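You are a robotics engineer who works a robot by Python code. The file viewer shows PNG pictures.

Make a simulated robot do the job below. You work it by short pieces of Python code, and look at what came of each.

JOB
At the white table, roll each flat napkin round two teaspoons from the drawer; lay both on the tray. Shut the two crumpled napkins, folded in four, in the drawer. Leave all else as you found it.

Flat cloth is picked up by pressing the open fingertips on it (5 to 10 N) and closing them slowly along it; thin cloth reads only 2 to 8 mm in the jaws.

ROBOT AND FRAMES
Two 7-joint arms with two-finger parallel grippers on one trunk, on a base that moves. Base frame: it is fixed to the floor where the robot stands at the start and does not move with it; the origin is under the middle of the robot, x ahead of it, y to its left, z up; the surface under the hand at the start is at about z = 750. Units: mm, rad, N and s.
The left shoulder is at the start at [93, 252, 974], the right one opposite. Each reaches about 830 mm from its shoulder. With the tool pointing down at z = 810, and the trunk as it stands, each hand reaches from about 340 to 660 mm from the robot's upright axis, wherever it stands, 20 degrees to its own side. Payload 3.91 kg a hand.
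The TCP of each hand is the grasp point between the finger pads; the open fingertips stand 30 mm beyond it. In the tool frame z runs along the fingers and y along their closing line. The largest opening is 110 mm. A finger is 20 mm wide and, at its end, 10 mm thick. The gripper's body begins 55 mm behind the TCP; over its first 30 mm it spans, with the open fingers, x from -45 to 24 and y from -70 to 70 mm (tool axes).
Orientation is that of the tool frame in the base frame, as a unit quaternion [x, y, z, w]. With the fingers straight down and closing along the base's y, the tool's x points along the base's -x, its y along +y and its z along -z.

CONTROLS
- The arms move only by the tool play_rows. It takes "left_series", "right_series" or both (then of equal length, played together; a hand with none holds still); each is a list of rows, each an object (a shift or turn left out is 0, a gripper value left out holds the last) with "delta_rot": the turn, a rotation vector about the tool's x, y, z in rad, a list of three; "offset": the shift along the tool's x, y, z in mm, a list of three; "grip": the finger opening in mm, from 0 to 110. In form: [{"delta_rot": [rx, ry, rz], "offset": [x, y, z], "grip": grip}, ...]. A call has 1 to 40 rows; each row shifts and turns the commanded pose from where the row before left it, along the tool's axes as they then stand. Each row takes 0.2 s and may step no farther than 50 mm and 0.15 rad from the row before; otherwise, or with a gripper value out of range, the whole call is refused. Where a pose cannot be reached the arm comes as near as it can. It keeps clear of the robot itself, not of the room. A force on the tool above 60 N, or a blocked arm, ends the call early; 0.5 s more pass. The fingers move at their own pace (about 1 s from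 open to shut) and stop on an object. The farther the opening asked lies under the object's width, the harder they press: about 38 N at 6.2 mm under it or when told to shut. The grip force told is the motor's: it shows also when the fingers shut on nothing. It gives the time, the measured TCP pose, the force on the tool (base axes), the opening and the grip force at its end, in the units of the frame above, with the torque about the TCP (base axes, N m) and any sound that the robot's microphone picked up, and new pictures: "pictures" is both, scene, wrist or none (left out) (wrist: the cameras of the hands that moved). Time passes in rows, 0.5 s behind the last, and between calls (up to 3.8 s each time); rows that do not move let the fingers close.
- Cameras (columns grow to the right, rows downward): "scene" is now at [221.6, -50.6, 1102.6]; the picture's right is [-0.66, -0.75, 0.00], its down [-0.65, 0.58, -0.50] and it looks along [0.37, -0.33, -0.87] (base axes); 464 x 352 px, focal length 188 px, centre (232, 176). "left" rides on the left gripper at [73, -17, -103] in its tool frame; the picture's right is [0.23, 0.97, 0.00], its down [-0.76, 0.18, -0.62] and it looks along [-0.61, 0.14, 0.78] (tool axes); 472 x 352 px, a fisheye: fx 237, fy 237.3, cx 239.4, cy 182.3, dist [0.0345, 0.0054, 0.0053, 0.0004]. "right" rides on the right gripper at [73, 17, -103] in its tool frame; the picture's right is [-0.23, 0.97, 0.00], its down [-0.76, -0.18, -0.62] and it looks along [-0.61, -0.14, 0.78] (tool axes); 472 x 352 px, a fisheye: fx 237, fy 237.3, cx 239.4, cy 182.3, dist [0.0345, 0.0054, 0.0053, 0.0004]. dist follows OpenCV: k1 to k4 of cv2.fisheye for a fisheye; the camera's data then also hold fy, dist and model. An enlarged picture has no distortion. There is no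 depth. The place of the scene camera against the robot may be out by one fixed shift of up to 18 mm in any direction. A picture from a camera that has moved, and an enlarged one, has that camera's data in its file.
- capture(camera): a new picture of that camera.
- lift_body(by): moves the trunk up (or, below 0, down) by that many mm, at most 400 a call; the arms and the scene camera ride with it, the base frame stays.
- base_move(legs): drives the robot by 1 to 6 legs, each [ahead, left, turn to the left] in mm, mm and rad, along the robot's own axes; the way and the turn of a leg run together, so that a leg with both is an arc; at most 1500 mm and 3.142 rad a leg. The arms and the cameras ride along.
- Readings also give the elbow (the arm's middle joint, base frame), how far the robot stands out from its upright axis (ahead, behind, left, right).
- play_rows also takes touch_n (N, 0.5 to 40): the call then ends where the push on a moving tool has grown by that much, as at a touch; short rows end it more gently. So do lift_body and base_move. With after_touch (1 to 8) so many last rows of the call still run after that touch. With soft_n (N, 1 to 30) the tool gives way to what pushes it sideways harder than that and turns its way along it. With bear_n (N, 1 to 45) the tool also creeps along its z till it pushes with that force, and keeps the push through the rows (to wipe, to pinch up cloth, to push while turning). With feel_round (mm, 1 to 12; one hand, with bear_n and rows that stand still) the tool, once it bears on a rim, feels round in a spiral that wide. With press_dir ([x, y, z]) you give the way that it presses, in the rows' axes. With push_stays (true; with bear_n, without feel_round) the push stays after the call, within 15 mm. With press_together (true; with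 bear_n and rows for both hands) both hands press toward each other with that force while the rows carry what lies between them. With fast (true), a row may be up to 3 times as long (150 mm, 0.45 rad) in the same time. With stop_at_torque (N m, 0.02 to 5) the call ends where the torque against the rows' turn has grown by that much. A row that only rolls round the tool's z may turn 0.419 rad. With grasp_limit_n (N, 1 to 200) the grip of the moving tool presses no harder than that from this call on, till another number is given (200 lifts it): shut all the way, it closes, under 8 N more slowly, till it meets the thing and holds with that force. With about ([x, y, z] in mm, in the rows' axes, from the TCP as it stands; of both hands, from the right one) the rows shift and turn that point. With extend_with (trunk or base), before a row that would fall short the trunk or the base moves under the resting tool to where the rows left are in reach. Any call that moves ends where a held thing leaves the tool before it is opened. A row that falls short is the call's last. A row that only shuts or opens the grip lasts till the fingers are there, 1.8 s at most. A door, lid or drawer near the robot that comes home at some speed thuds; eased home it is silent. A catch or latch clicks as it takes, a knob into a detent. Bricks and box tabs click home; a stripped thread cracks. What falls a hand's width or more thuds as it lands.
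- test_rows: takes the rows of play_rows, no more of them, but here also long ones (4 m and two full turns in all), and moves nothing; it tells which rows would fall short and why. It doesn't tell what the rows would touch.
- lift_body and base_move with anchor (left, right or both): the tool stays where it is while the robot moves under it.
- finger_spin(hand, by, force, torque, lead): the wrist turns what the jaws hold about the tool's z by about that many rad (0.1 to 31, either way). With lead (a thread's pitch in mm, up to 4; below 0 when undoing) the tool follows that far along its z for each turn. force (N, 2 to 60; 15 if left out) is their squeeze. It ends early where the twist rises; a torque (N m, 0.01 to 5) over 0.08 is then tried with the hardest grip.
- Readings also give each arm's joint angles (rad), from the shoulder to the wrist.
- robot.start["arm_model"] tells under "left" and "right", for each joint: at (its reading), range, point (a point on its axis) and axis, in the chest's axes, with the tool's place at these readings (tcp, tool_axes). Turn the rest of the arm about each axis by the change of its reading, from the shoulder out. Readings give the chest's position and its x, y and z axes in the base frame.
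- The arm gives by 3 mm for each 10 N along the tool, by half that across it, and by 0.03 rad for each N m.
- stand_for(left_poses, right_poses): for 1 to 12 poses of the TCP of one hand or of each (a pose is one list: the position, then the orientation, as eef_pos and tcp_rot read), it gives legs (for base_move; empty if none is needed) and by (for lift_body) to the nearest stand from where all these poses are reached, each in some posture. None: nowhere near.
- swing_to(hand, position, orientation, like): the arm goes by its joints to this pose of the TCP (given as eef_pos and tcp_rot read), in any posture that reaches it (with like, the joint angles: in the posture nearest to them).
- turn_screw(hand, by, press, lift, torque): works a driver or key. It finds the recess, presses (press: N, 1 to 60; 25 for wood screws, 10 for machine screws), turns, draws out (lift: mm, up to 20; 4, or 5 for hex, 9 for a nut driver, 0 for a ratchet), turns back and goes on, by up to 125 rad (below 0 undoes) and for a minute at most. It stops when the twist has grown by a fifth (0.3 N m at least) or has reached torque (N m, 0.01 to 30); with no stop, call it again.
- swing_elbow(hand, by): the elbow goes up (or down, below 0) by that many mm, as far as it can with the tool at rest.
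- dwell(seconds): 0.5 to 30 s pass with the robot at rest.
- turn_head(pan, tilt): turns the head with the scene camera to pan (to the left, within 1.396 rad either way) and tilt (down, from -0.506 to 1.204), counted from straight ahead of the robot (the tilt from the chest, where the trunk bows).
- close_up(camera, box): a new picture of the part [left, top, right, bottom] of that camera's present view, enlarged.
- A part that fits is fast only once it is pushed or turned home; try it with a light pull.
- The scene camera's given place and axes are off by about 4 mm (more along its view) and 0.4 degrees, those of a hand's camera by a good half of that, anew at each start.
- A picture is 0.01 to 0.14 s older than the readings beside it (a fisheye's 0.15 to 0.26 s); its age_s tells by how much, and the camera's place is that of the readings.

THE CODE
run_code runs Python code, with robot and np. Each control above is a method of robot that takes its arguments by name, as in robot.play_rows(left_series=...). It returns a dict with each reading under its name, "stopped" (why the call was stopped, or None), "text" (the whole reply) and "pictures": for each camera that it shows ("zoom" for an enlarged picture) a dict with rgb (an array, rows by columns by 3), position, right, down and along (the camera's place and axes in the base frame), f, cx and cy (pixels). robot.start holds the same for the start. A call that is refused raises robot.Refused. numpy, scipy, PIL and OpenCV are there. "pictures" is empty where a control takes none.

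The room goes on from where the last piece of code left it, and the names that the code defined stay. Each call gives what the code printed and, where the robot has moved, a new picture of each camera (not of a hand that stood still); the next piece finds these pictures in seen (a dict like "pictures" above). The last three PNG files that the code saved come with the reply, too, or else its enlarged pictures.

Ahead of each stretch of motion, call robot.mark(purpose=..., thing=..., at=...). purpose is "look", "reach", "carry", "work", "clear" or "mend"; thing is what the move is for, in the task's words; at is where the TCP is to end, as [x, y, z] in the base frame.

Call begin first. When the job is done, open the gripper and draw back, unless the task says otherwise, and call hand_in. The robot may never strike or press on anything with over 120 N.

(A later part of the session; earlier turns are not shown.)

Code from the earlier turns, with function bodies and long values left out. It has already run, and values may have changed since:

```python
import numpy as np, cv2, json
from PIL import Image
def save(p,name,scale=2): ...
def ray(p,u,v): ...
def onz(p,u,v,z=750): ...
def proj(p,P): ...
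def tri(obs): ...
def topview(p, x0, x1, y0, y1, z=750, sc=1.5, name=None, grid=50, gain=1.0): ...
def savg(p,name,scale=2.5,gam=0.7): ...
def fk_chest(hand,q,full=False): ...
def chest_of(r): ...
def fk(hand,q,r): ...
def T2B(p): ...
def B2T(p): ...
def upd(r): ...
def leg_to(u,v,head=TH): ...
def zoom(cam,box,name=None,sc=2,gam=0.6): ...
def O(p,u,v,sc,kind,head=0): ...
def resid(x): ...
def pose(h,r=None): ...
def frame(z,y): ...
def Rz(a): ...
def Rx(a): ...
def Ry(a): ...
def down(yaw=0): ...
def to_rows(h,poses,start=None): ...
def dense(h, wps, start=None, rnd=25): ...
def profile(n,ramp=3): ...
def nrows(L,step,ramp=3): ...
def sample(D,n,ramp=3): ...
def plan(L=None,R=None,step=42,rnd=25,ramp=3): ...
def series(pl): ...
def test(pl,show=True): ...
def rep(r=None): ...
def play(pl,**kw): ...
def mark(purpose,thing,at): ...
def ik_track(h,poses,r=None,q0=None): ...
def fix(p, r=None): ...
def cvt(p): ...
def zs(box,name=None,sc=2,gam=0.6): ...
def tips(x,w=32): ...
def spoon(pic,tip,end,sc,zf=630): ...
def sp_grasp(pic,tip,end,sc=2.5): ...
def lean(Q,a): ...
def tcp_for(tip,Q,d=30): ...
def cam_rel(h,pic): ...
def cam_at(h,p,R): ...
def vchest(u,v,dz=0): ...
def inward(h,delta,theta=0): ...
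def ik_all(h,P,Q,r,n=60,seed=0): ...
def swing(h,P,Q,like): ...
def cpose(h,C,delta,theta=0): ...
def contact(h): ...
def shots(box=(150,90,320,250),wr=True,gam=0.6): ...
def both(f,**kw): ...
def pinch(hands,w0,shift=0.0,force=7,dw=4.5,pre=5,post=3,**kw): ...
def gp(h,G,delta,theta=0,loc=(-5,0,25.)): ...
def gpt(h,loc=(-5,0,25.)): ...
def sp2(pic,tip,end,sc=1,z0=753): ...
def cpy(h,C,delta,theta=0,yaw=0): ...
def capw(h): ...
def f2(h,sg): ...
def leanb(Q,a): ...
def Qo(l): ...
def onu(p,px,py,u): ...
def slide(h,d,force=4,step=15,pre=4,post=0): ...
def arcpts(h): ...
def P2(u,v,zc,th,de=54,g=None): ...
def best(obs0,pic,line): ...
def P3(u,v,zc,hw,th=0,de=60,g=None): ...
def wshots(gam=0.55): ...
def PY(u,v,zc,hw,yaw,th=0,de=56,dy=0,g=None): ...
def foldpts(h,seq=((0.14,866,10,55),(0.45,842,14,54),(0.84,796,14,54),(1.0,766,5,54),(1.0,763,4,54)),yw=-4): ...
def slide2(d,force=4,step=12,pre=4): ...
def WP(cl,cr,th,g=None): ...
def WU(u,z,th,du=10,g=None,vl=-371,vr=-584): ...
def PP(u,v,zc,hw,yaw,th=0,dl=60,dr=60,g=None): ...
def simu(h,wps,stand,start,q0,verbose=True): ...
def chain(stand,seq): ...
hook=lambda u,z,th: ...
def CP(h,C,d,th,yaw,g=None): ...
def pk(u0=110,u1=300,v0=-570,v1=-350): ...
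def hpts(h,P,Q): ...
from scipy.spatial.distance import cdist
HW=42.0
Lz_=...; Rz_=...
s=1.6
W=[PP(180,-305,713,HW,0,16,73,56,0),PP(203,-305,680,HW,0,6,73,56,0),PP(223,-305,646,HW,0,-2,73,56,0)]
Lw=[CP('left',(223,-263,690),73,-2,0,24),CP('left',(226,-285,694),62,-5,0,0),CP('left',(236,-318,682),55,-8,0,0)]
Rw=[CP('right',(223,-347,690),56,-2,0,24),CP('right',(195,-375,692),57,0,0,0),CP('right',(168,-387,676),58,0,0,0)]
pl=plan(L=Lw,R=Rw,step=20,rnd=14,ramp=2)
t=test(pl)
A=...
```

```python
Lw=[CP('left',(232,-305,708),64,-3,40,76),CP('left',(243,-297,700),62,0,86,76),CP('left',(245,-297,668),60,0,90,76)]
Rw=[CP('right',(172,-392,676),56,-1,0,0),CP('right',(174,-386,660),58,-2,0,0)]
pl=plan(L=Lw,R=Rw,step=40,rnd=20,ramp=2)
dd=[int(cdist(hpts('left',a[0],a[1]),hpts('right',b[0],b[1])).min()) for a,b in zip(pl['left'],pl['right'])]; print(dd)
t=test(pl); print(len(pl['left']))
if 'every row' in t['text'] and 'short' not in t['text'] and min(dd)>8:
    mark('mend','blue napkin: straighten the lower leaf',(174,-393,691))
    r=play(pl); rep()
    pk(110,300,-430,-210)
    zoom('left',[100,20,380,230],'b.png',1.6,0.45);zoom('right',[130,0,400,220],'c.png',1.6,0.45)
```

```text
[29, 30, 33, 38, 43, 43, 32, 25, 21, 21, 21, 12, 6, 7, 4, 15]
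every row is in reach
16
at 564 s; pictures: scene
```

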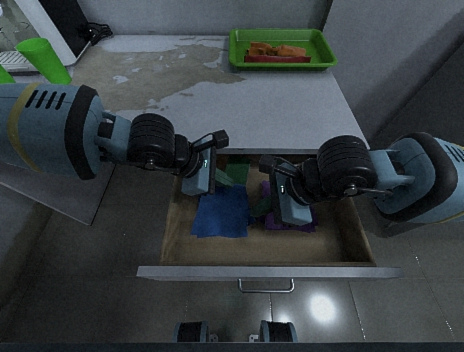

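```python
Lw=[CP('left',(232,-302,708),64,-3,40,80),CP('left',(243,-294,700),62,0,86,80),CP('left',(245,-294,668),60,0,90,80)]
Rw=[CP('right',(172,-390,674),50,-1,0,0),CP('right',(174,-386,660),50,-2,0,0)]
pl=plan(L=Lw,R=Rw,step=40,rnd=20,ramp=2)
dd=[int(cdist(hpts('left',a[0],a[1]),hpts('right',b[0],b[1])).min()) for a,b in zip(pl['left'],pl['right'])]; print(dd)
t=test(pl); print(len(pl['left']))
if 'every row' in t['text'] and 'short' not in t['text'] and min(dd)>12:
    mark('mend','blue napkin: straighten the lower leaf',(174,-397,690))
    r=play(pl); rep()
    pk(110,300,-430,-210)
    zoom('left',[100,20,380,230],'b.png',1.6,0.45);zoom('right',[130,0,400,220],'c.png',1.6,0.45)
```

```text
[30, 32, 35, 41, 47, 51, 43, 39, 37, 37, 36, 31, 26, 25, 20, 24]
every row is in reach
16
t 568.2 stopped None
left [ 238.4 -294.1  698.1] z [ 0.5   0.   -0.86] y [ 0. -1.  0.] F [-0.9  0.7  0.3] open 80.2 gf 0.1 q [ 2.15  0.35 -1.86  2.06 -2.3   1.45  1.85] elb [167.   3. 943.]
right [ 173.  -397.5  689.7] z [ 0.02  0.64 -0.77] y [1.   0.   0.03] F [-0.   0.1  0.2] open 0.0 gf 29.6 q [ 1.66  0.81 -1.39  2.15 -1.83  0.91 -0.34] elb [  62. -808.  845.]
>> left joints allow a turn about the tool's z of: [5.411, -1.745]
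>> right joints allow a turn about the tool's z of: [3.491, -2.793]
at 568 s; pictures: scene, right, left, a.png, b.png, c.png
```

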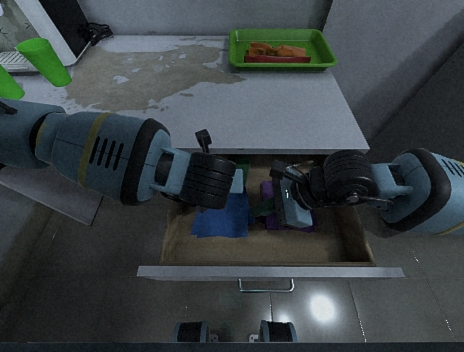

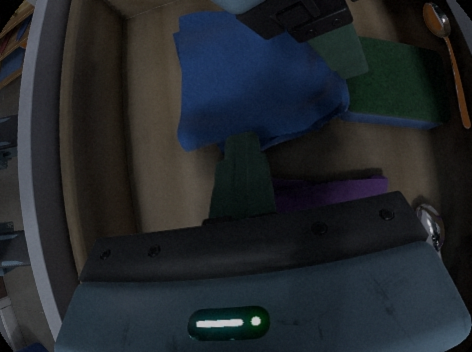

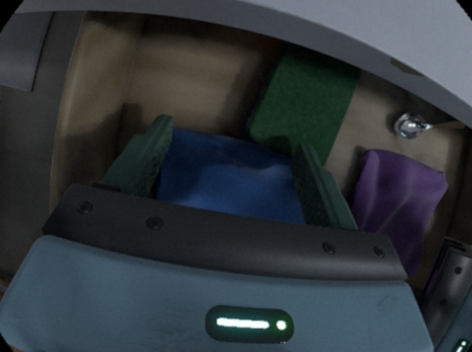

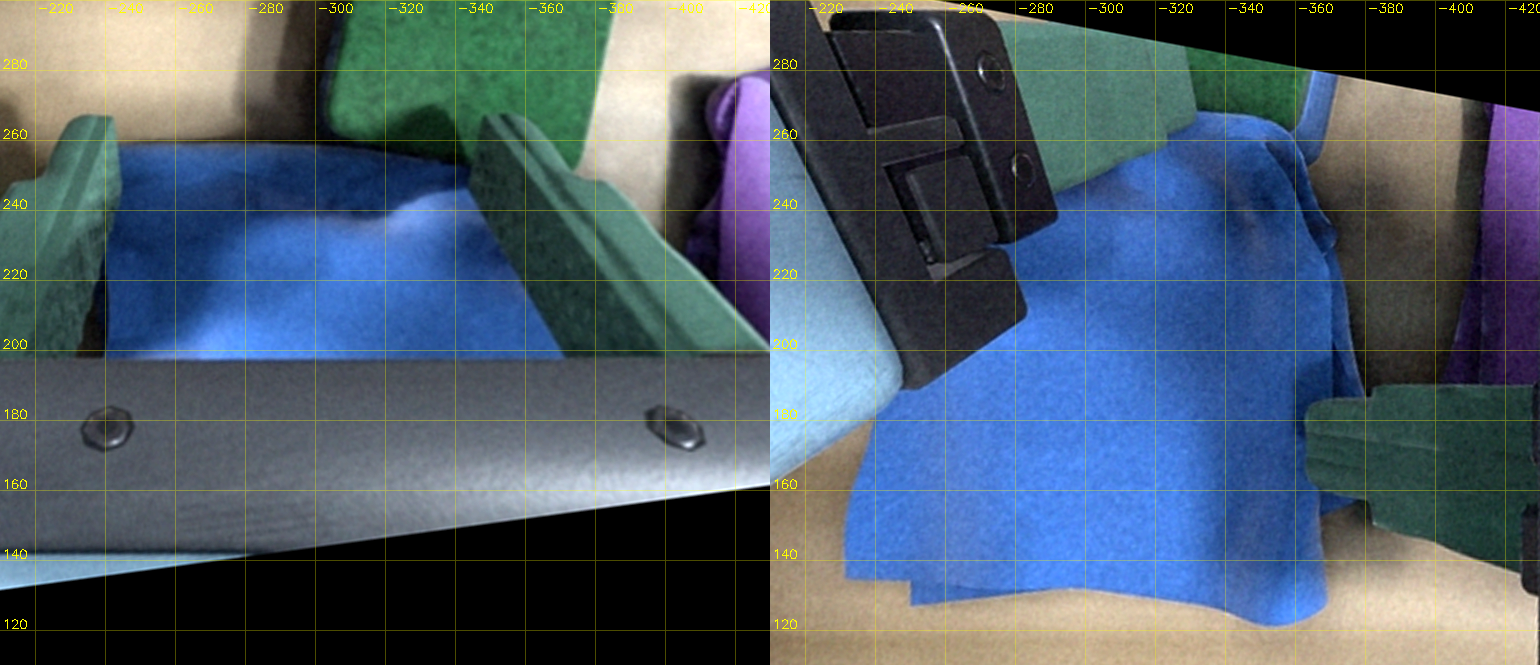

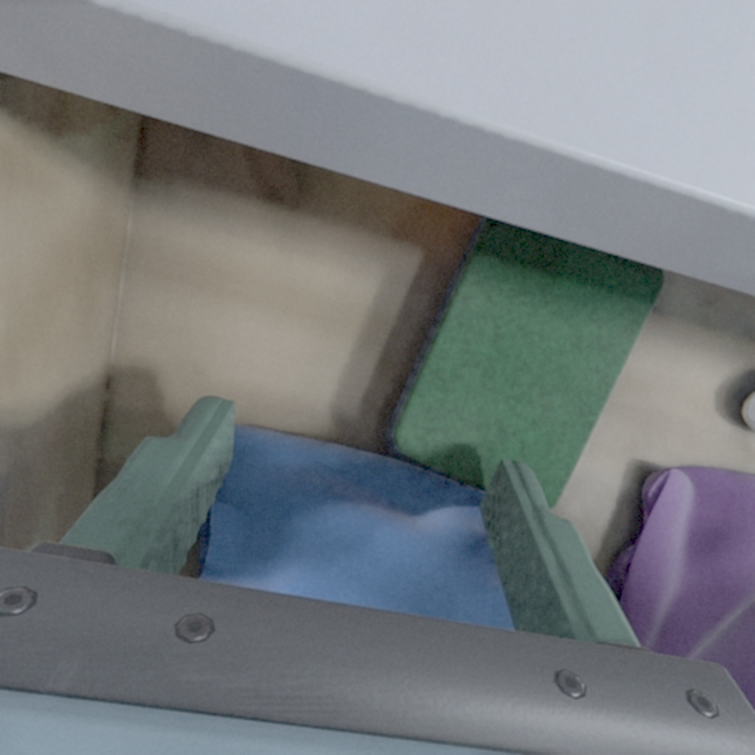

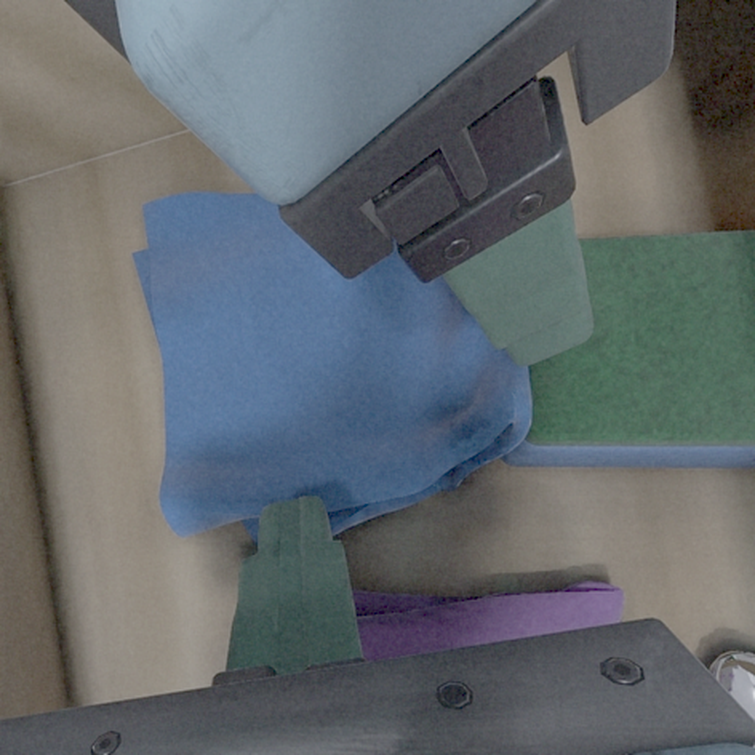

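```python
pl=plan(L=[CP('left',(237,-294,660),60,0,90,80),CP('left',(237,-294,638),60,0,90,80)],R=[CP('right',(173,-385,636),50,-2,0,0)],step=10,rnd=4,ramp=2)
t=test(pl)
if 'every row' in t['text'] and 'short' not in t['text']:
    mark('mend','blue napkin: straighten the lower leaf',(143,-392,662))
    r=play(pl); rep(); print(contact('left'),contact('right'))
    r=slide2({'left':(0,0,0),'right':(-29,5,0)},force=4,step=8,pre=5); rep(); print(contact('left'),contact('right'))
    pk(100,300,-430,-210)
    zs([160,165,310,280],'b.png',2.2,0.45);zoom('right',[130,0,400,220],'c.png',1.6,0.45)
```

```text
every row is in reach
t 569.7 stopped None
left [ 231.4 -294.5  669. ] z [ 0.5  -0.01 -0.86] y [ 0.   -1.    0.01] F [-0.7  1.2  1.3] open 80.2 gf 0.1 q [ 2.09  0.34 -1.9   2.05 -2.39  1.43  1.88] elb [164.   2. 922.]
right [ 172.3 -396.1  664.4] z [ 0.03  0.65 -0.76] y [1.   0.   0.04] F [-0.2  0.3  0. ] open 0.0 gf 29.7 q [ 1.61  0.8  -1.41  2.12 -1.88  0.86 -0.37] elb [  57. -806.  832.]
>> left joints allow a turn about the tool's z of: [5.411, -1.745]
>> right joints allow a turn about the tool's z of: [3.491, -4.014]
[ 237.94784825 -294.85051356  638.05483768] [ 173.4463358  -384.40548031  635.05923994]
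t 572.4 stopped None
left [ 229.  -293.6  664.4] z [ 0.5  -0.   -0.87] y [-0. -1.  0.] F [-1.8  0.8  3.5] open 80.2 gf 0.1 q [ 2.08  0.34 -1.9   2.05 -2.39  1.43  1.88] elb [164.   1. 919.]
right [ 144.4 -391.9  659.9] z [ 0.03  0.65 -0.76] y [ 1.   -0.    0.04] F [2.1 0.8 3.8] open 0.0 gf 29.8 q [ 1.56  0.82 -1.42  2.2  -1.99  0.86 -0.28] elb [  47. -809.  824.]
>> left joints allow a turn about the tool's z of: [5.411, -1.745]
>> right joints allow a turn about the tool's z of: [4.189, -4.014]
[ 235.31781105 -293.78859315  633.42478152] [ 145.73413069 -380.03090368  630.60241223]
at 572 s; pictures: scene, right, left, a.png, b.png, c.png
```

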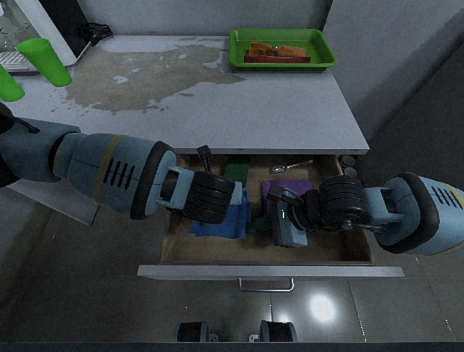

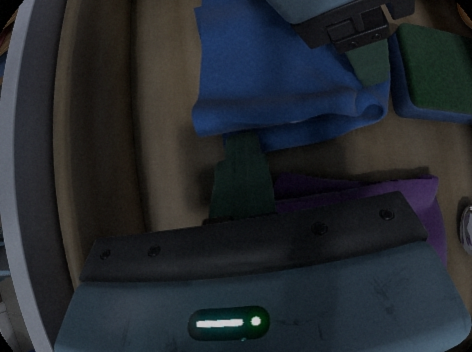

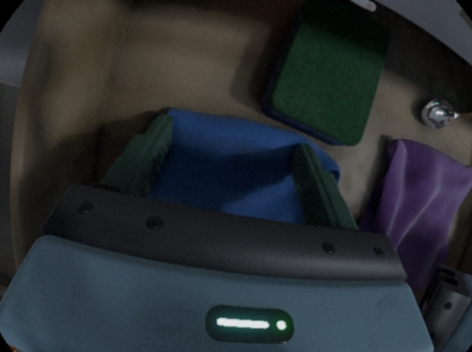

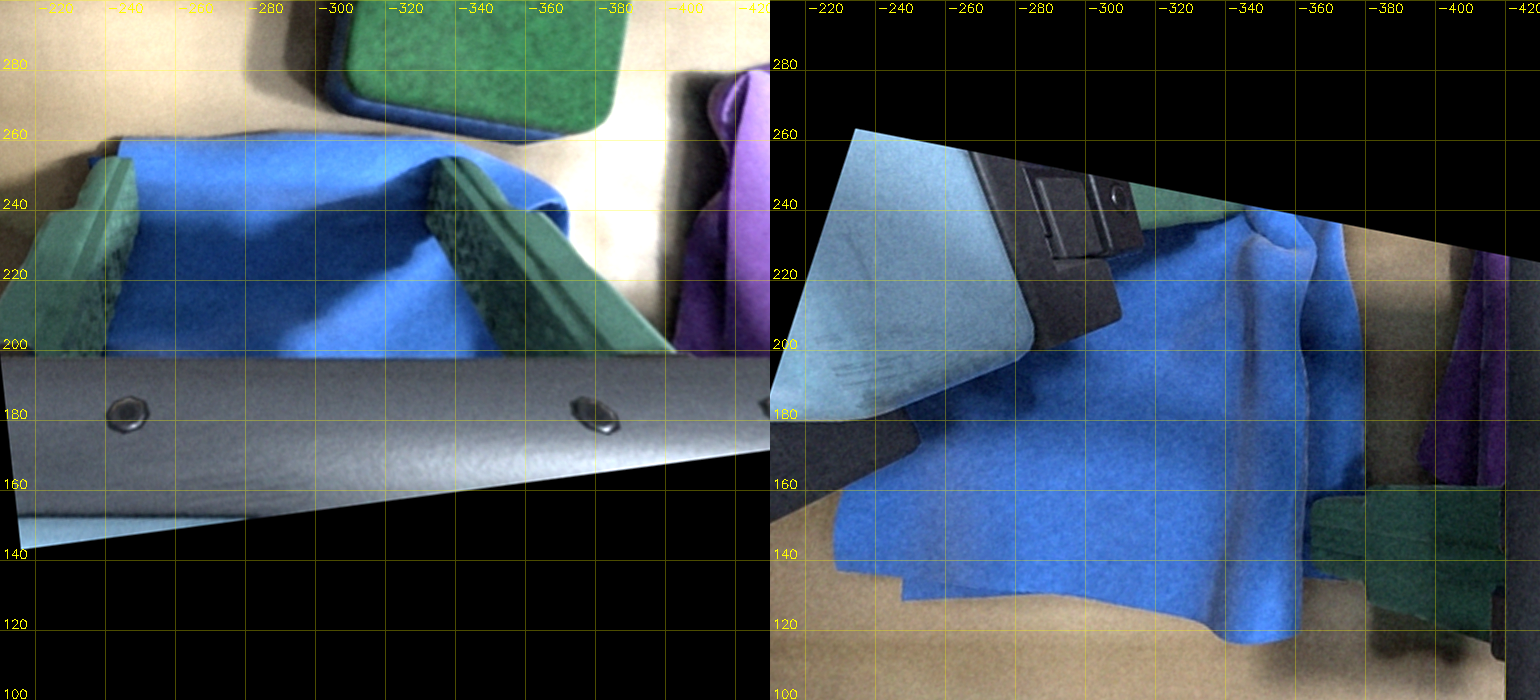

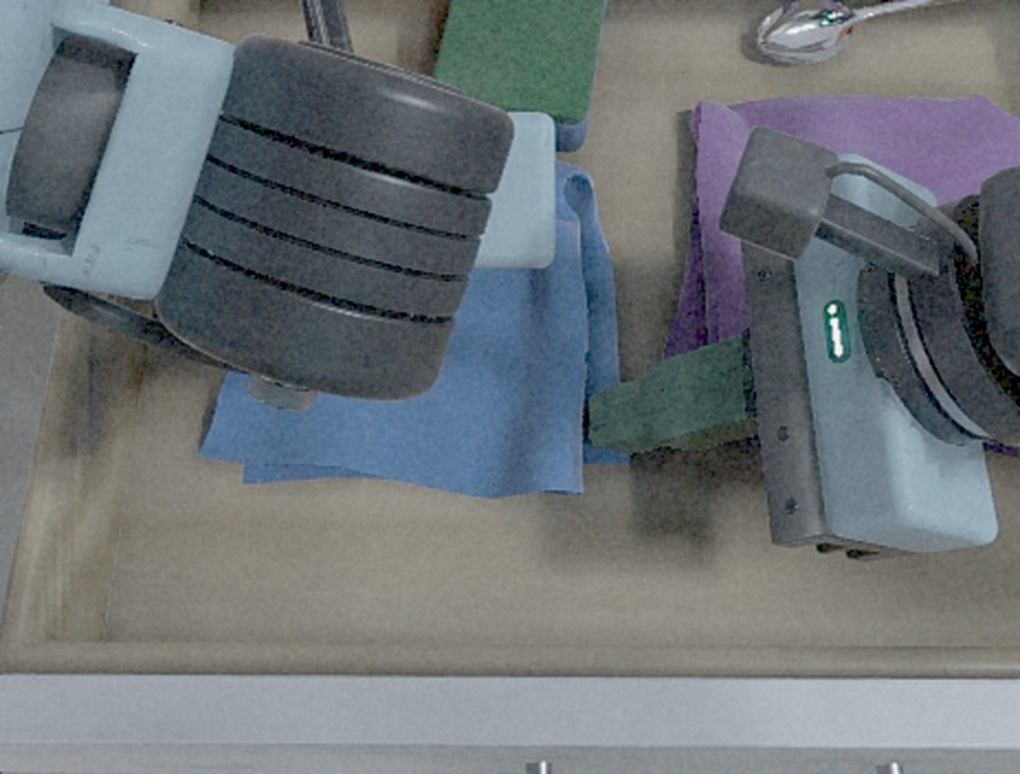

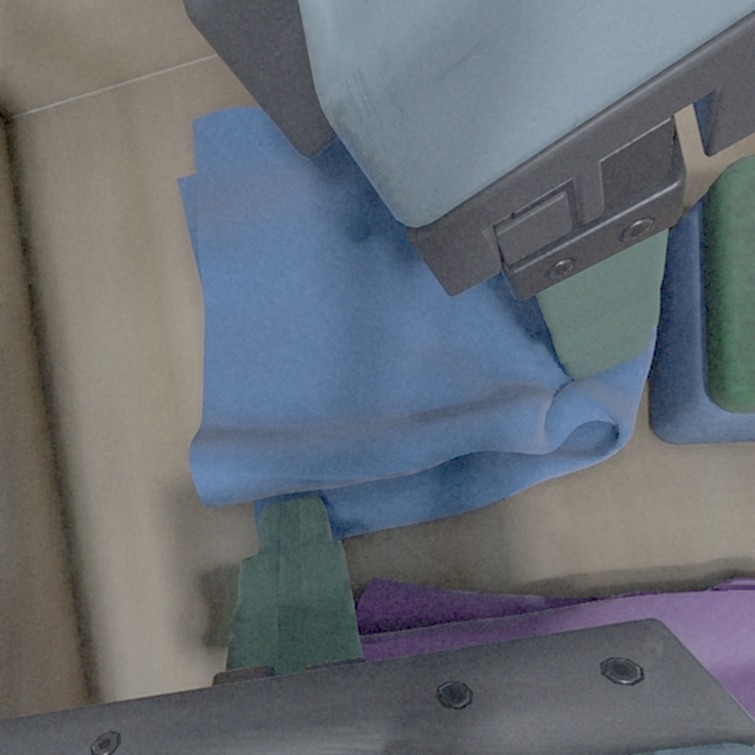

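```python
A=zs([130,240,410,310])
topview(A,0,100,-480,-320,z=724,sc=4,name='c.png',grid=10,gain=1.6)
Lw=[CP('left',(232,-295,690),62,0,90,80),CP('left',(170,-325,765),74,0,90,30),CP('left',(40,-380,770),86,0,90,30),CP('left',(6,-397,742),88,0,90,30)]
Rw=[CP('right',(147,-386,690),52,0,0,0),CP('right',(170,-480,780),60,6,0,40),CP('right',(200,-640,850),66,12,0,40)]
pL=plan(L=Lw,step=24,rnd=22,ramp=3)['left']; pR=plan(R=Rw,step=36,rnd=22,ramp=2)['right']
n=max(len(pL),len(pR)); print(len(pL),len(pR))
pl={'left':pL+[pL[-1]]*(n-len(pL)),'right':pR+[pR[-1]]*(n-len(pR))}
dd=[int(cdist(hpts('left',a[0],a[1]),hpts('right',b[0],b[1])).min()) for a,b in zip(pl['left'],pl['right'])]; print(dd)
t=test(pl)
def FP(u,z,d,v=-397,g=30):
    Q=Rz(np.radians(90))@inward('left',d,0); return (np.array([u,v,z],float)-Q@np.array([10,0,30.]),Q,g)
pl2=plan(L=Lw+[FP(28,704,88),FP(70,704,80),FP(160,704,56),FP(250,703,36),FP(326,702,26)],step=44,rnd=20,ramp=1); print(len(pl2['left']))
t2=test(pl2)
```

```text
17 12
[36, 40, 46, 62, 74, 86, 102, 124, 154, 179, 198, 205, 202, 201, 202, 203, 203]
every row is in reach
18
left hand would fall short: row 14, 15, 16, 17, 18 (row 14: the arm would meet the other arm; short by 20.0 mm and 0.087 rad; the last pose is in reach with the trunk moved by -100.0 mm; with extend_with the robot looks for a place from which the rows are in reach)
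at 572 s; pictures: scene, c.png
```

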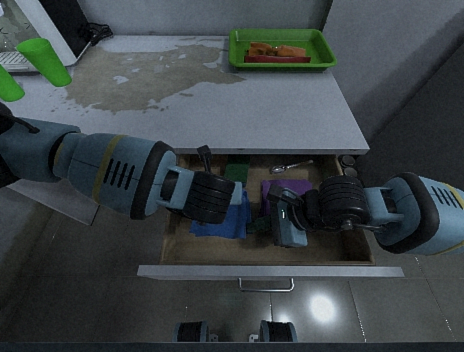

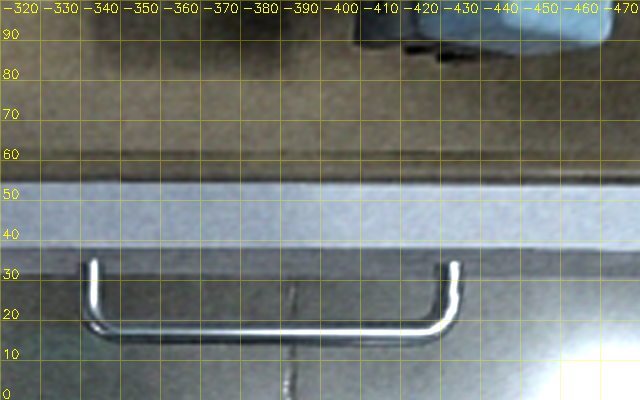

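```python
mark('reach','drawer: its front, to push it shut',(15,-397,772))
r=play(pl); rep()
A=zs([160,150,380,290],'a.png',2.4,0.5)
pl2=plan(L=[FP(28,704,88),FP(70,704,80),FP(160,704,56),FP(250,703,36),FP(326,702,26)],step=24,rnd=20,ramp=2); print(len(pl2['left']))
t2=test(pl2)
```

```text
t 576.3 stopped None
left [  15.7 -398.3  770.7] z [ 0.04  0.   -1.  ] y [ 0. -1. -0.] F [-0.7  1.3  0.4] open 33.0 gf 0.1 q [ 2.16 -0.08 -1.58  2.16 -1.65  1.62  2.24] elb [ 175. -138.  953.]
right [ 206.1 -641.9  879.6] z [-0.19  0.4  -0.89] y [ 0.98  0.   -0.21] F [-0.2  0.4 -0.1] open 40.0 gf 0.0 q [ 2.03  1.18 -1.1   1.89 -1.09  1.72 -0.72] elb [  -1. -885.  958.]
>> left joints allow a turn about the tool's z of: [5.236, -0.698]
>> right joints allow a turn about the tool's z of: [3.84, -2.269]
19
every row is in reach
at 576 s; pictures: scene, right, left, a.png
```

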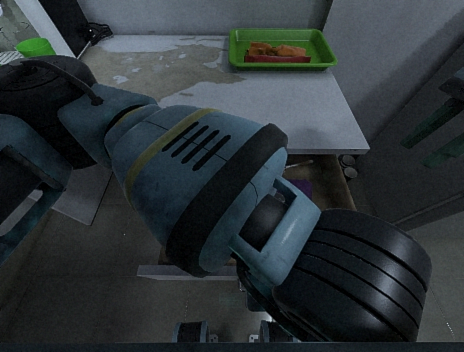

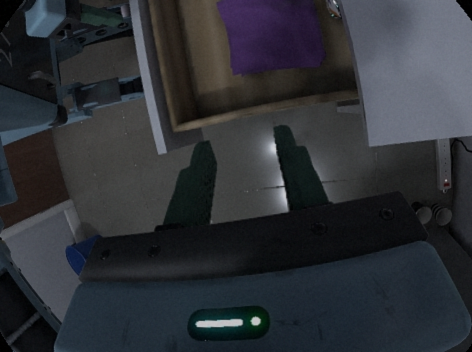

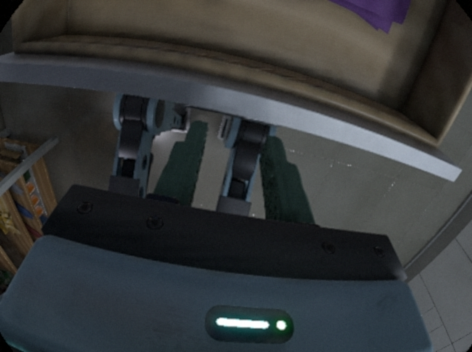

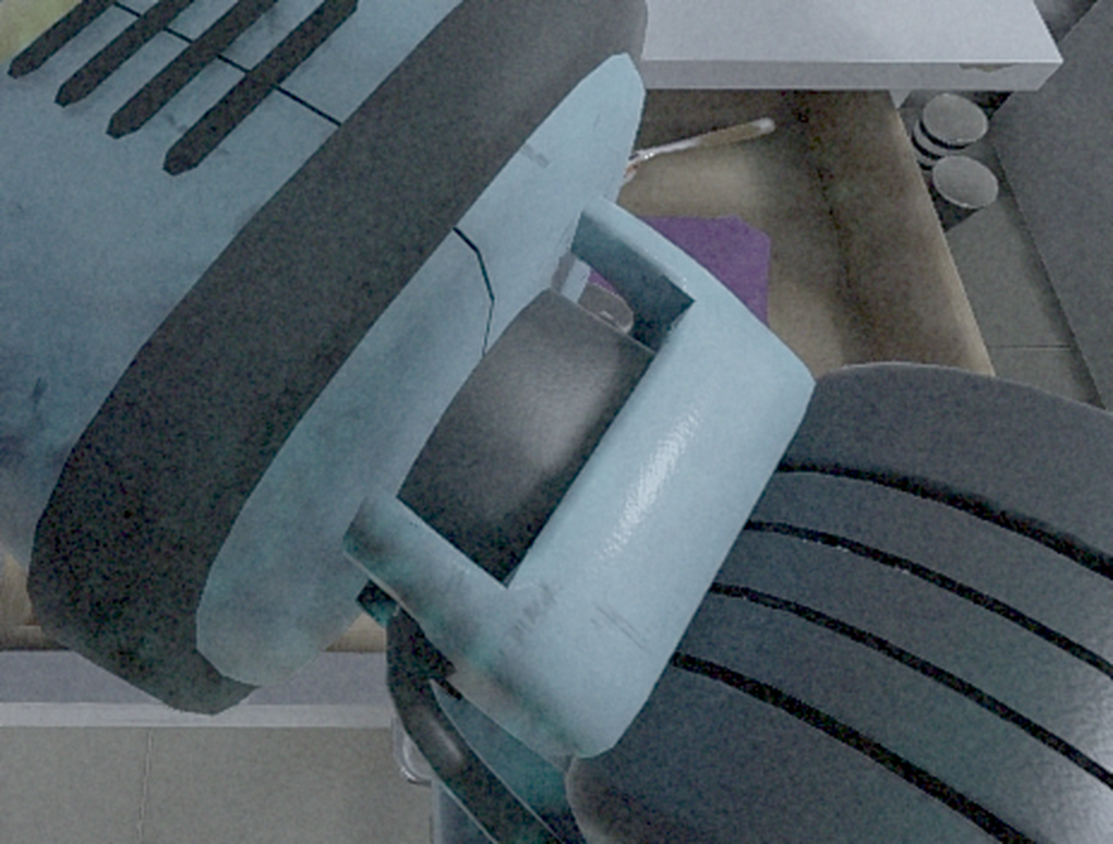

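```python
pl=plan(L=[FP(31,704,86)],R=[CP('right',(200,-625,850),42,8,0,40)],step=30,rnd=0,ramp=2)
t=test(pl)
if 'every row' in t['text'] and 'short' not in t['text']:
    mark('reach','drawer: its front, to push it shut',(19,-397,733))
    r=play(pl); rep()
    p=cvt(zoom('right',[130,0,380,170],'b.png',2,0.5))
    topview(p,60,310,-600,-190,z=636,sc=2.8,grid=20,gain=2.2,name='a.png')
```

```text
every row is in reach
t 578.2 stopped None
left [  18.9 -396.8  733.3] z [ 0.07  0.   -1.  ] y [-0. -1. -0.] F [-0.8  0.8  0.6] open 30.0 gf 0.1 q [ 2.12 -0.08 -1.68  2.16 -1.76  1.59  2.24] elb [ 174. -139.  936.]
right [ 204.3 -640.2  876.5] z [-0.09  0.74 -0.66] y [ 0.99 -0.   -0.14] F [-0.3  0.4  0.2] open 40.0 gf 0.0 q [ 1.83  1.35 -1.03  1.9  -0.83  1.4  -0.98] elb [ -56. -907.  950.]
>> left joints allow a turn about the tool's z of: [5.236, -0.873]
>> right joints allow a turn about the tool's z of: [4.014, -2.094]
at 578 s; pictures: scene, right, left, b.png, a.png
```

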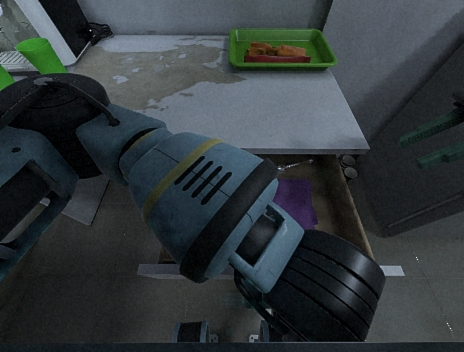

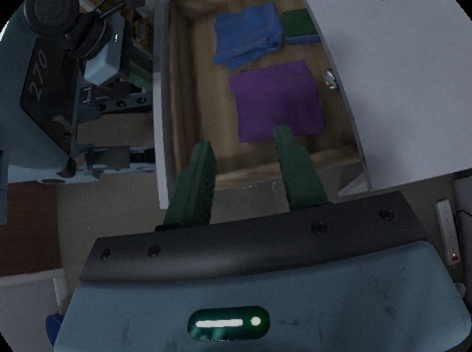

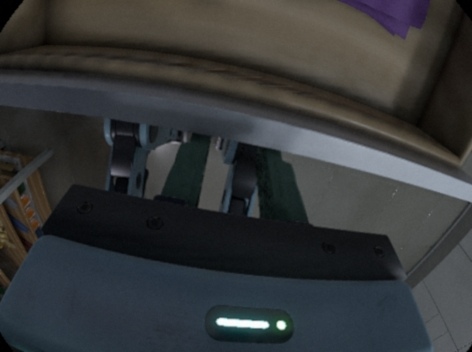

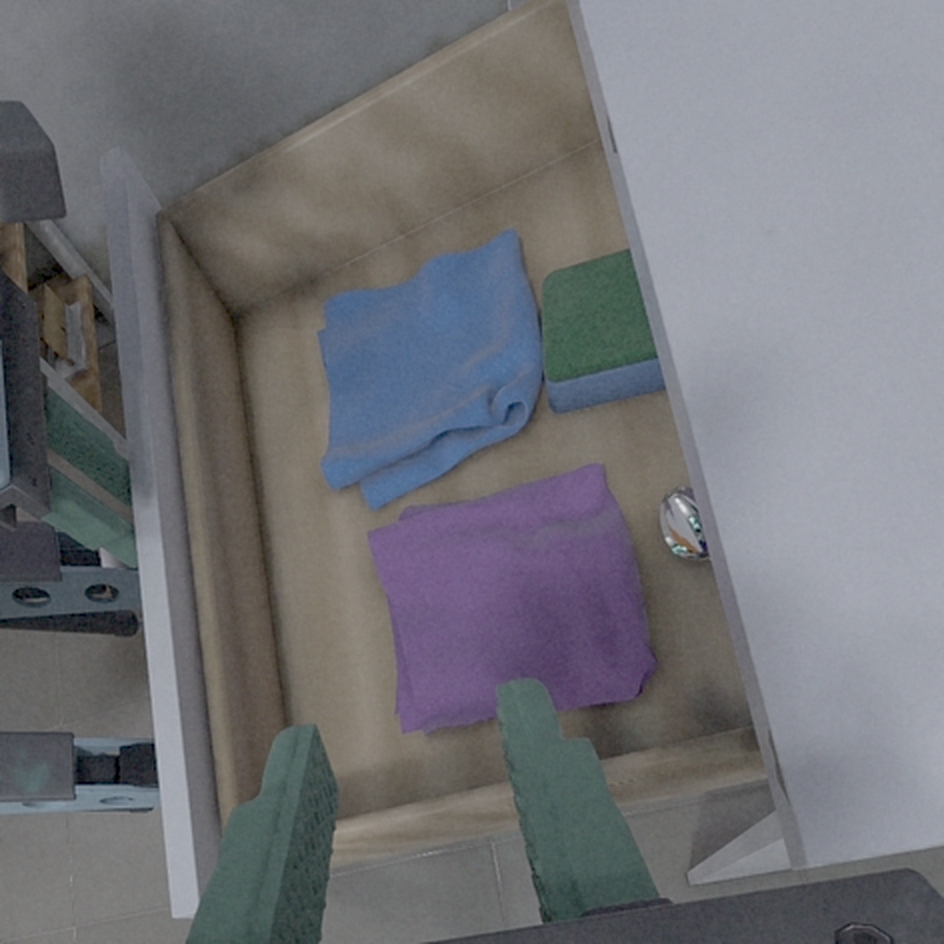

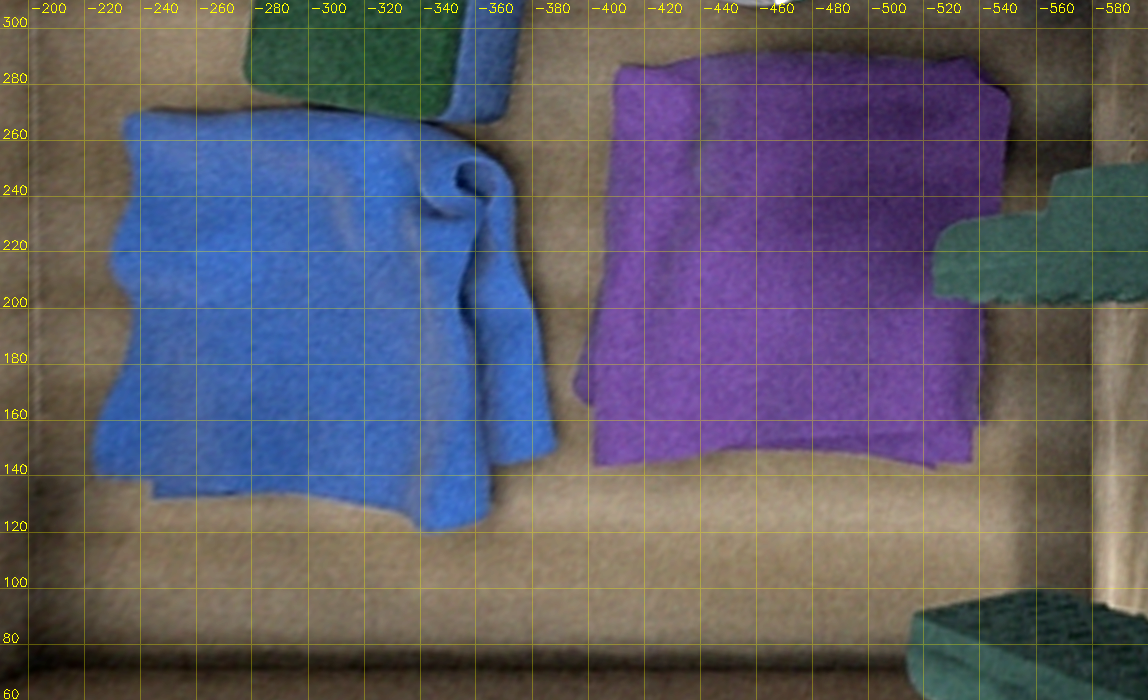

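```python
pl2=plan(L=[FP(70,704,80),FP(160,704,56),FP(250,703,36),FP(308,702,28)],step=24,rnd=20,ramp=4)
t2=test(pl2)
if 'every row' in t2['text'] and 'short' not in t2['text']:
    mark('work','drawer: push it shut',tuple(FP(324,702,28)[0]))
    r=play(pl2); rep()
    if not r['stopped']:
        pl3=plan(L=[FP(336,702,28)],step=3.5,rnd=0,ramp=1)
        r=play(pl3,touch_n=8); rep(); print(r['text'][-600:])
    p_,R_=pose('left'); print('tip',p_+R_@np.array([10,0,30.]))
    zs([130,110,410,250],'a.png',2.4,0.5)
```

```text
every row is in reach
t 582.2 stopped None
left [ 276.3 -397.   708.6] z [ 0.88  0.   -0.47] y [ 0. -1. -0.] F [-3.6  0.3  0.2] open 29.8 gf 0.0 q [ 2.28 -0.14 -2.18  1.8  -2.62  1.57  2.28] elb [ 173. -154.  977.]
right [ 204.1 -640.3  876.9] z [-0.09  0.74 -0.66] y [ 0.99 -0.   -0.14] F [-0.4  0.6 -0.2] open 40.0 gf 0.0 q [ 1.83  1.35 -1.03  1.9  -0.83  1.4  -0.98] elb [ -56. -907.  951.]
>> left joints allow a turn about the tool's z of: [0.349, -0.873]
t 584.0 stopped stopped in row 7 (left hand): the force on the tool changed by as much as was asked; the commanded pose now lies on the row's line, as far along as the tool got
left [ 288.8 -396.9  707.7] z [ 0.88  0.   -0.47] y [ 0. -1. -0.] F [-4.   0.6  0.2] open 29.8 gf 0.1 q [ 2.28 -0.13 -2.18  1.77 -2.63  1.53  2.26] elb [ 173. -151.  976.]
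right [ 204.1 -640.3  876.9] z [-0.09  0.74 -0.66] y [ 0.99 -0.   -0.14] F [-0.3  0.5 -0.1] open 40.0 gf 0.0 q [ 1.83  1.35 -1.03  1.9  -0.83  1.4  -0.98] elb [ -56. -907.  951.]
>> left joints allow a turn about the tool's z of: [0.349, -1.047]
>> heard: thud
>> stopped in row 7 (left hand): the force on the tool changed by as much as was asked; the commanded pose now lies on the row's line, as far along as the tool got
, 1.897, -0.827, 1.395, -0.981]
right_elbow: [-214.0, -883.1, 950.9]
left joints allow a turn about the tool's z of: [0.349, -1.047]
trunk travel left (down, up): [-233.0, 282.0]
robot x, y, heading: [-303.0, -287.6, -0.175]
stands out: [570.0, 320.0, 310.0, 640.0]
chest position: [-225.8, -301.1, 986.0]
chest axes: [[0.7852, -0.1377, -0.6037], [0.1727, 0.985, 0.0], [0.5946, -0.1043, 0.7972]]
head pan, tilt: [-0.002, 1.002]
heard: thud
stopped in row 7 (left hand): the force on the tool changed by as much as was asked; the commanded pose now lies on the row's line, as far along as the tool got
tip [ 320.04479627 -396.82866412  702.52312861]
at 584 s; pictures: scene, left, a.png
```

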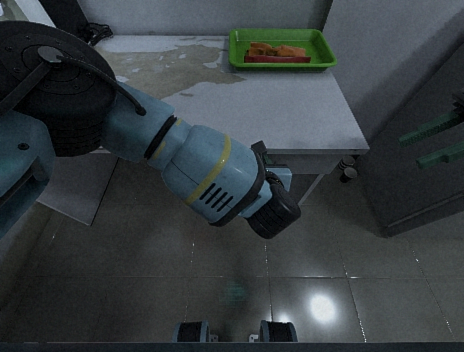

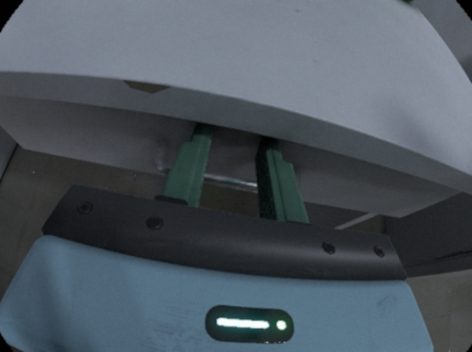

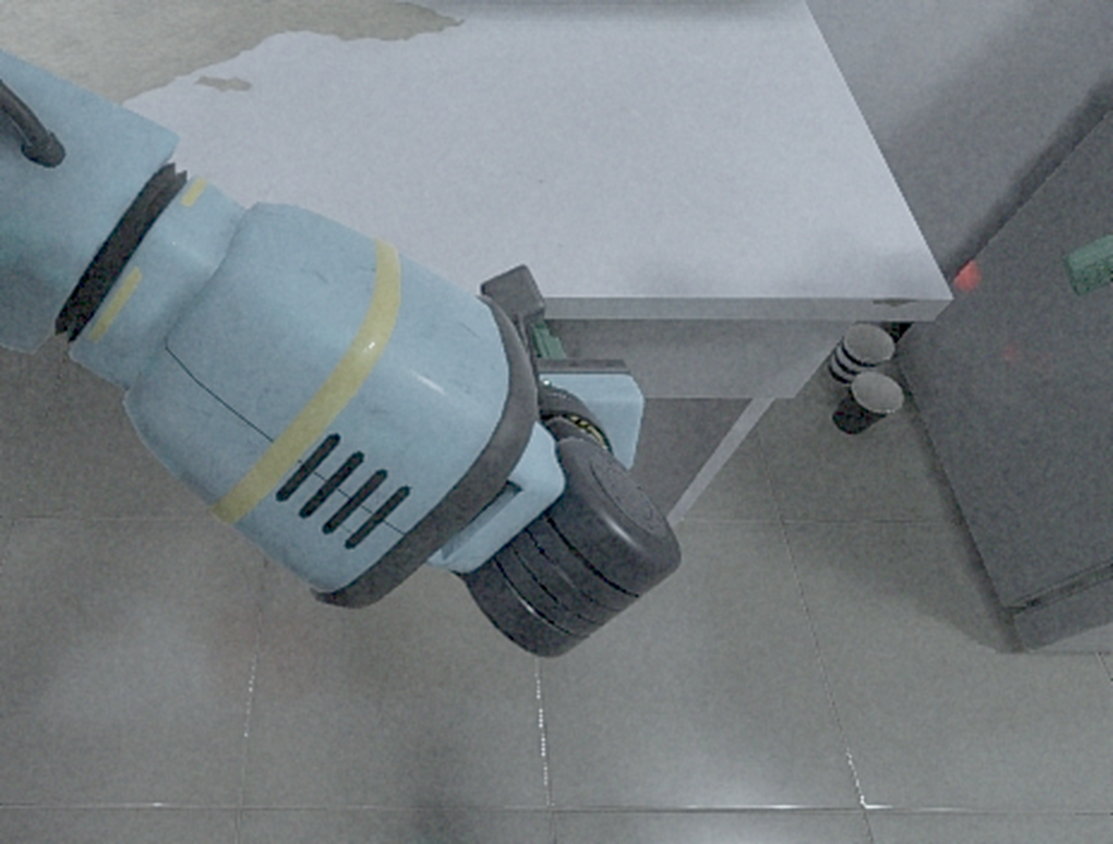

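```python
Lw=[FP(262,712,32,g=80),CP('left',(215,-300,770),52,0,66,80),CP('left',(200,-60,850),50,8,10,80)]
pl=plan(L=Lw,step=36,rnd=25,ramp=3)
se=series(pl); se['right_series']=[{'grip':80.0} for _ in se['left_series']]
t=robot.test_rows(**se); print(t['text'])
if 'every row' in t['text'] and 'short' not in t['text']:
    mark('clear','drawer',(204,-45,877))
    r=upd(robot.play_rows(**se)); rep()
    A=zs([150,135,380,215],'a.png',2.4,0.5)
    T_=zs([220,20,345,85],'b.png',2.4,0.6)
    Image.fromarray(np.asarray(robot.start['pictures']['scene']['rgb'])).resize((928,704)).save('c.png')
```

```text
every row is in reach
t 588.1 stopped None
left [203.4 -46.4 878. ] z [ 0.   -0.65 -0.76] y [-0.97 -0.17  0.14] F [ 0.4  1.6 -0.5] open 80.2 gf 0.1 q [ 2.58  1.36 -1.83  2.01 -0.87  1.22 -0.8 ] elb [ -61.  236. 1001.]
right [ 204.  -640.3  876.9] z [-0.09  0.74 -0.66] y [ 0.99 -0.   -0.14] F [-0.3  0.7  0. ] open 80.0 gf 0.1 q [ 1.83  1.35 -1.03  1.9  -0.83  1.39 -0.98] elb [ -56. -907.  951.]
>> left joints allow a turn about the tool's z of: [2.269, -3.84]
>> right joints allow a turn about the tool's z of: [4.014, -2.094]
at 588 s; pictures: scene, right, left, a.png, b.png, c.png
```

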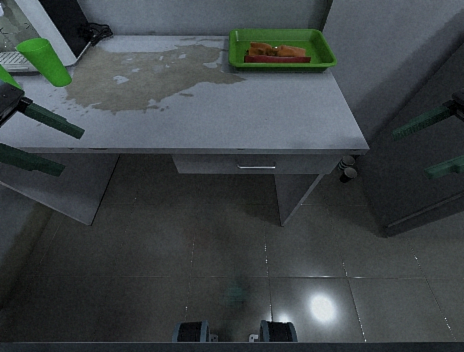

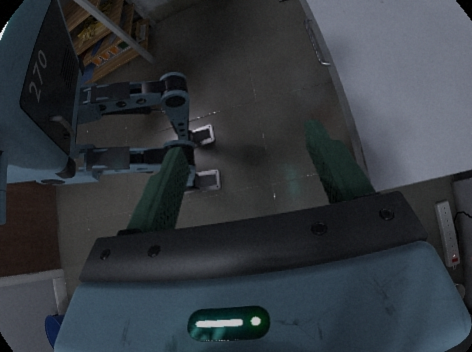

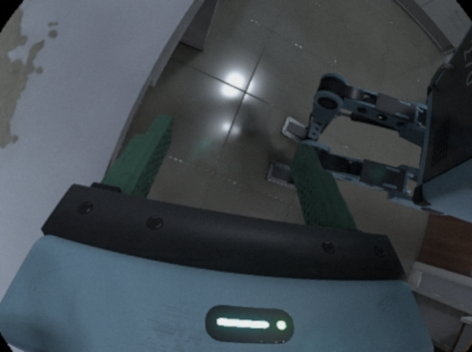

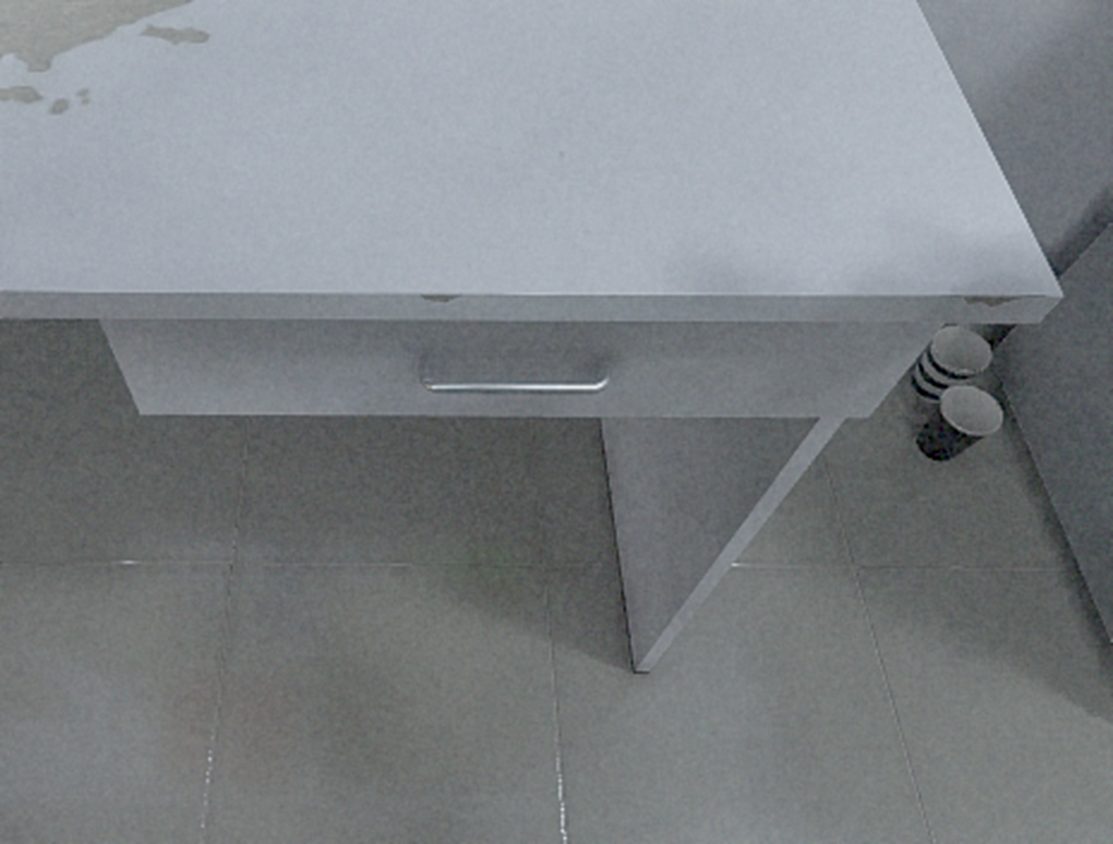

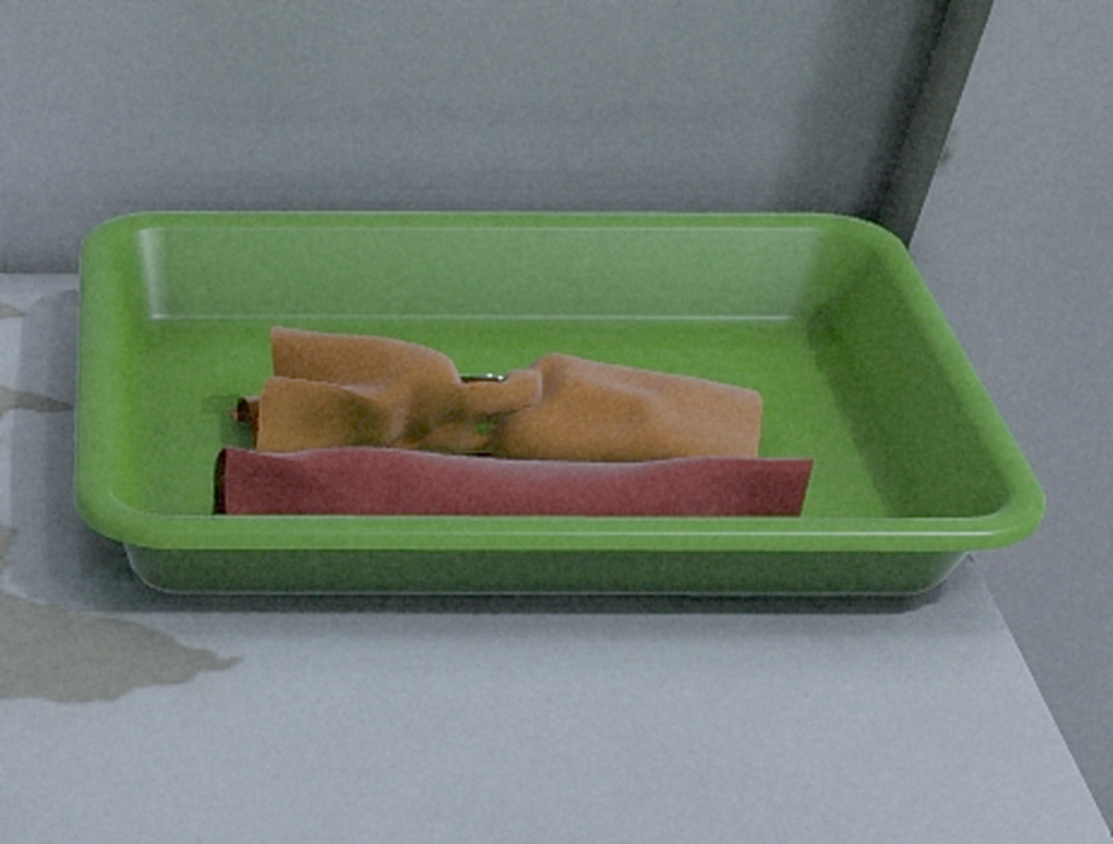

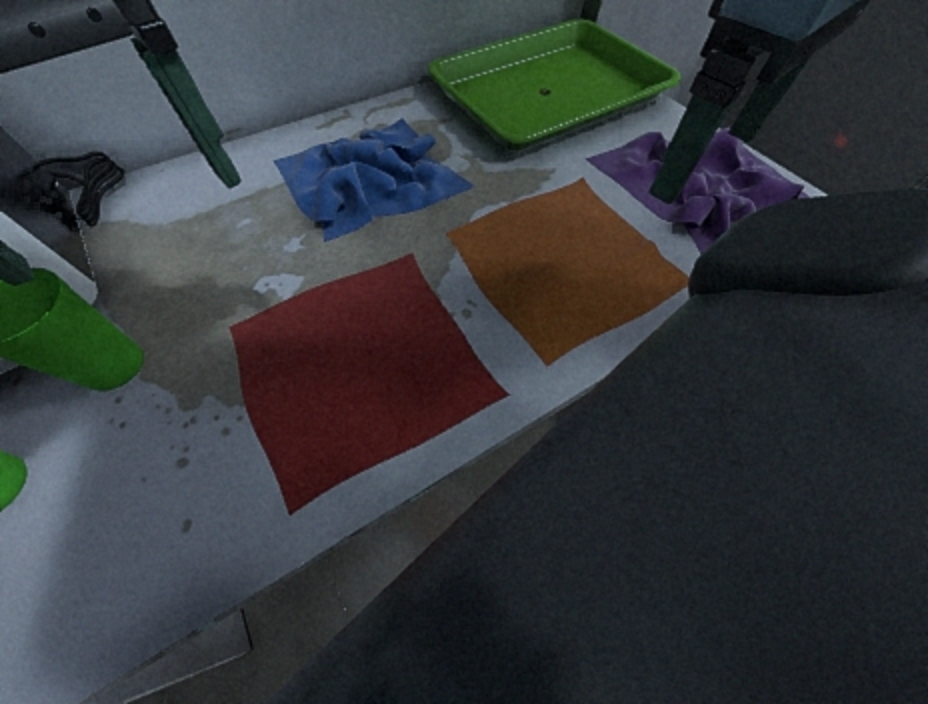

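```python
print('handle',onz(A,515/2.4,386/2.4,669),onu(A,515/2.4,386/2.4,302))
Rr=cvt(zoom('right',[270,0,380,110],'c.png',1.5,0.5))
Z=savg([240,32,316,70]) if False else zs([240,32,316,70],'a.png',2.6,0.6)
topview(Z,620,830,-640,-330,z=770,sc=3.6,grid=20,gain=1.8,name='b.png')
```

```text
handle [ 307.36019268 -397.24425402  669.        ] [ 302.         -396.04395238  676.58817788]
at 588 s; pictures: c.png, a.png, b.png
```

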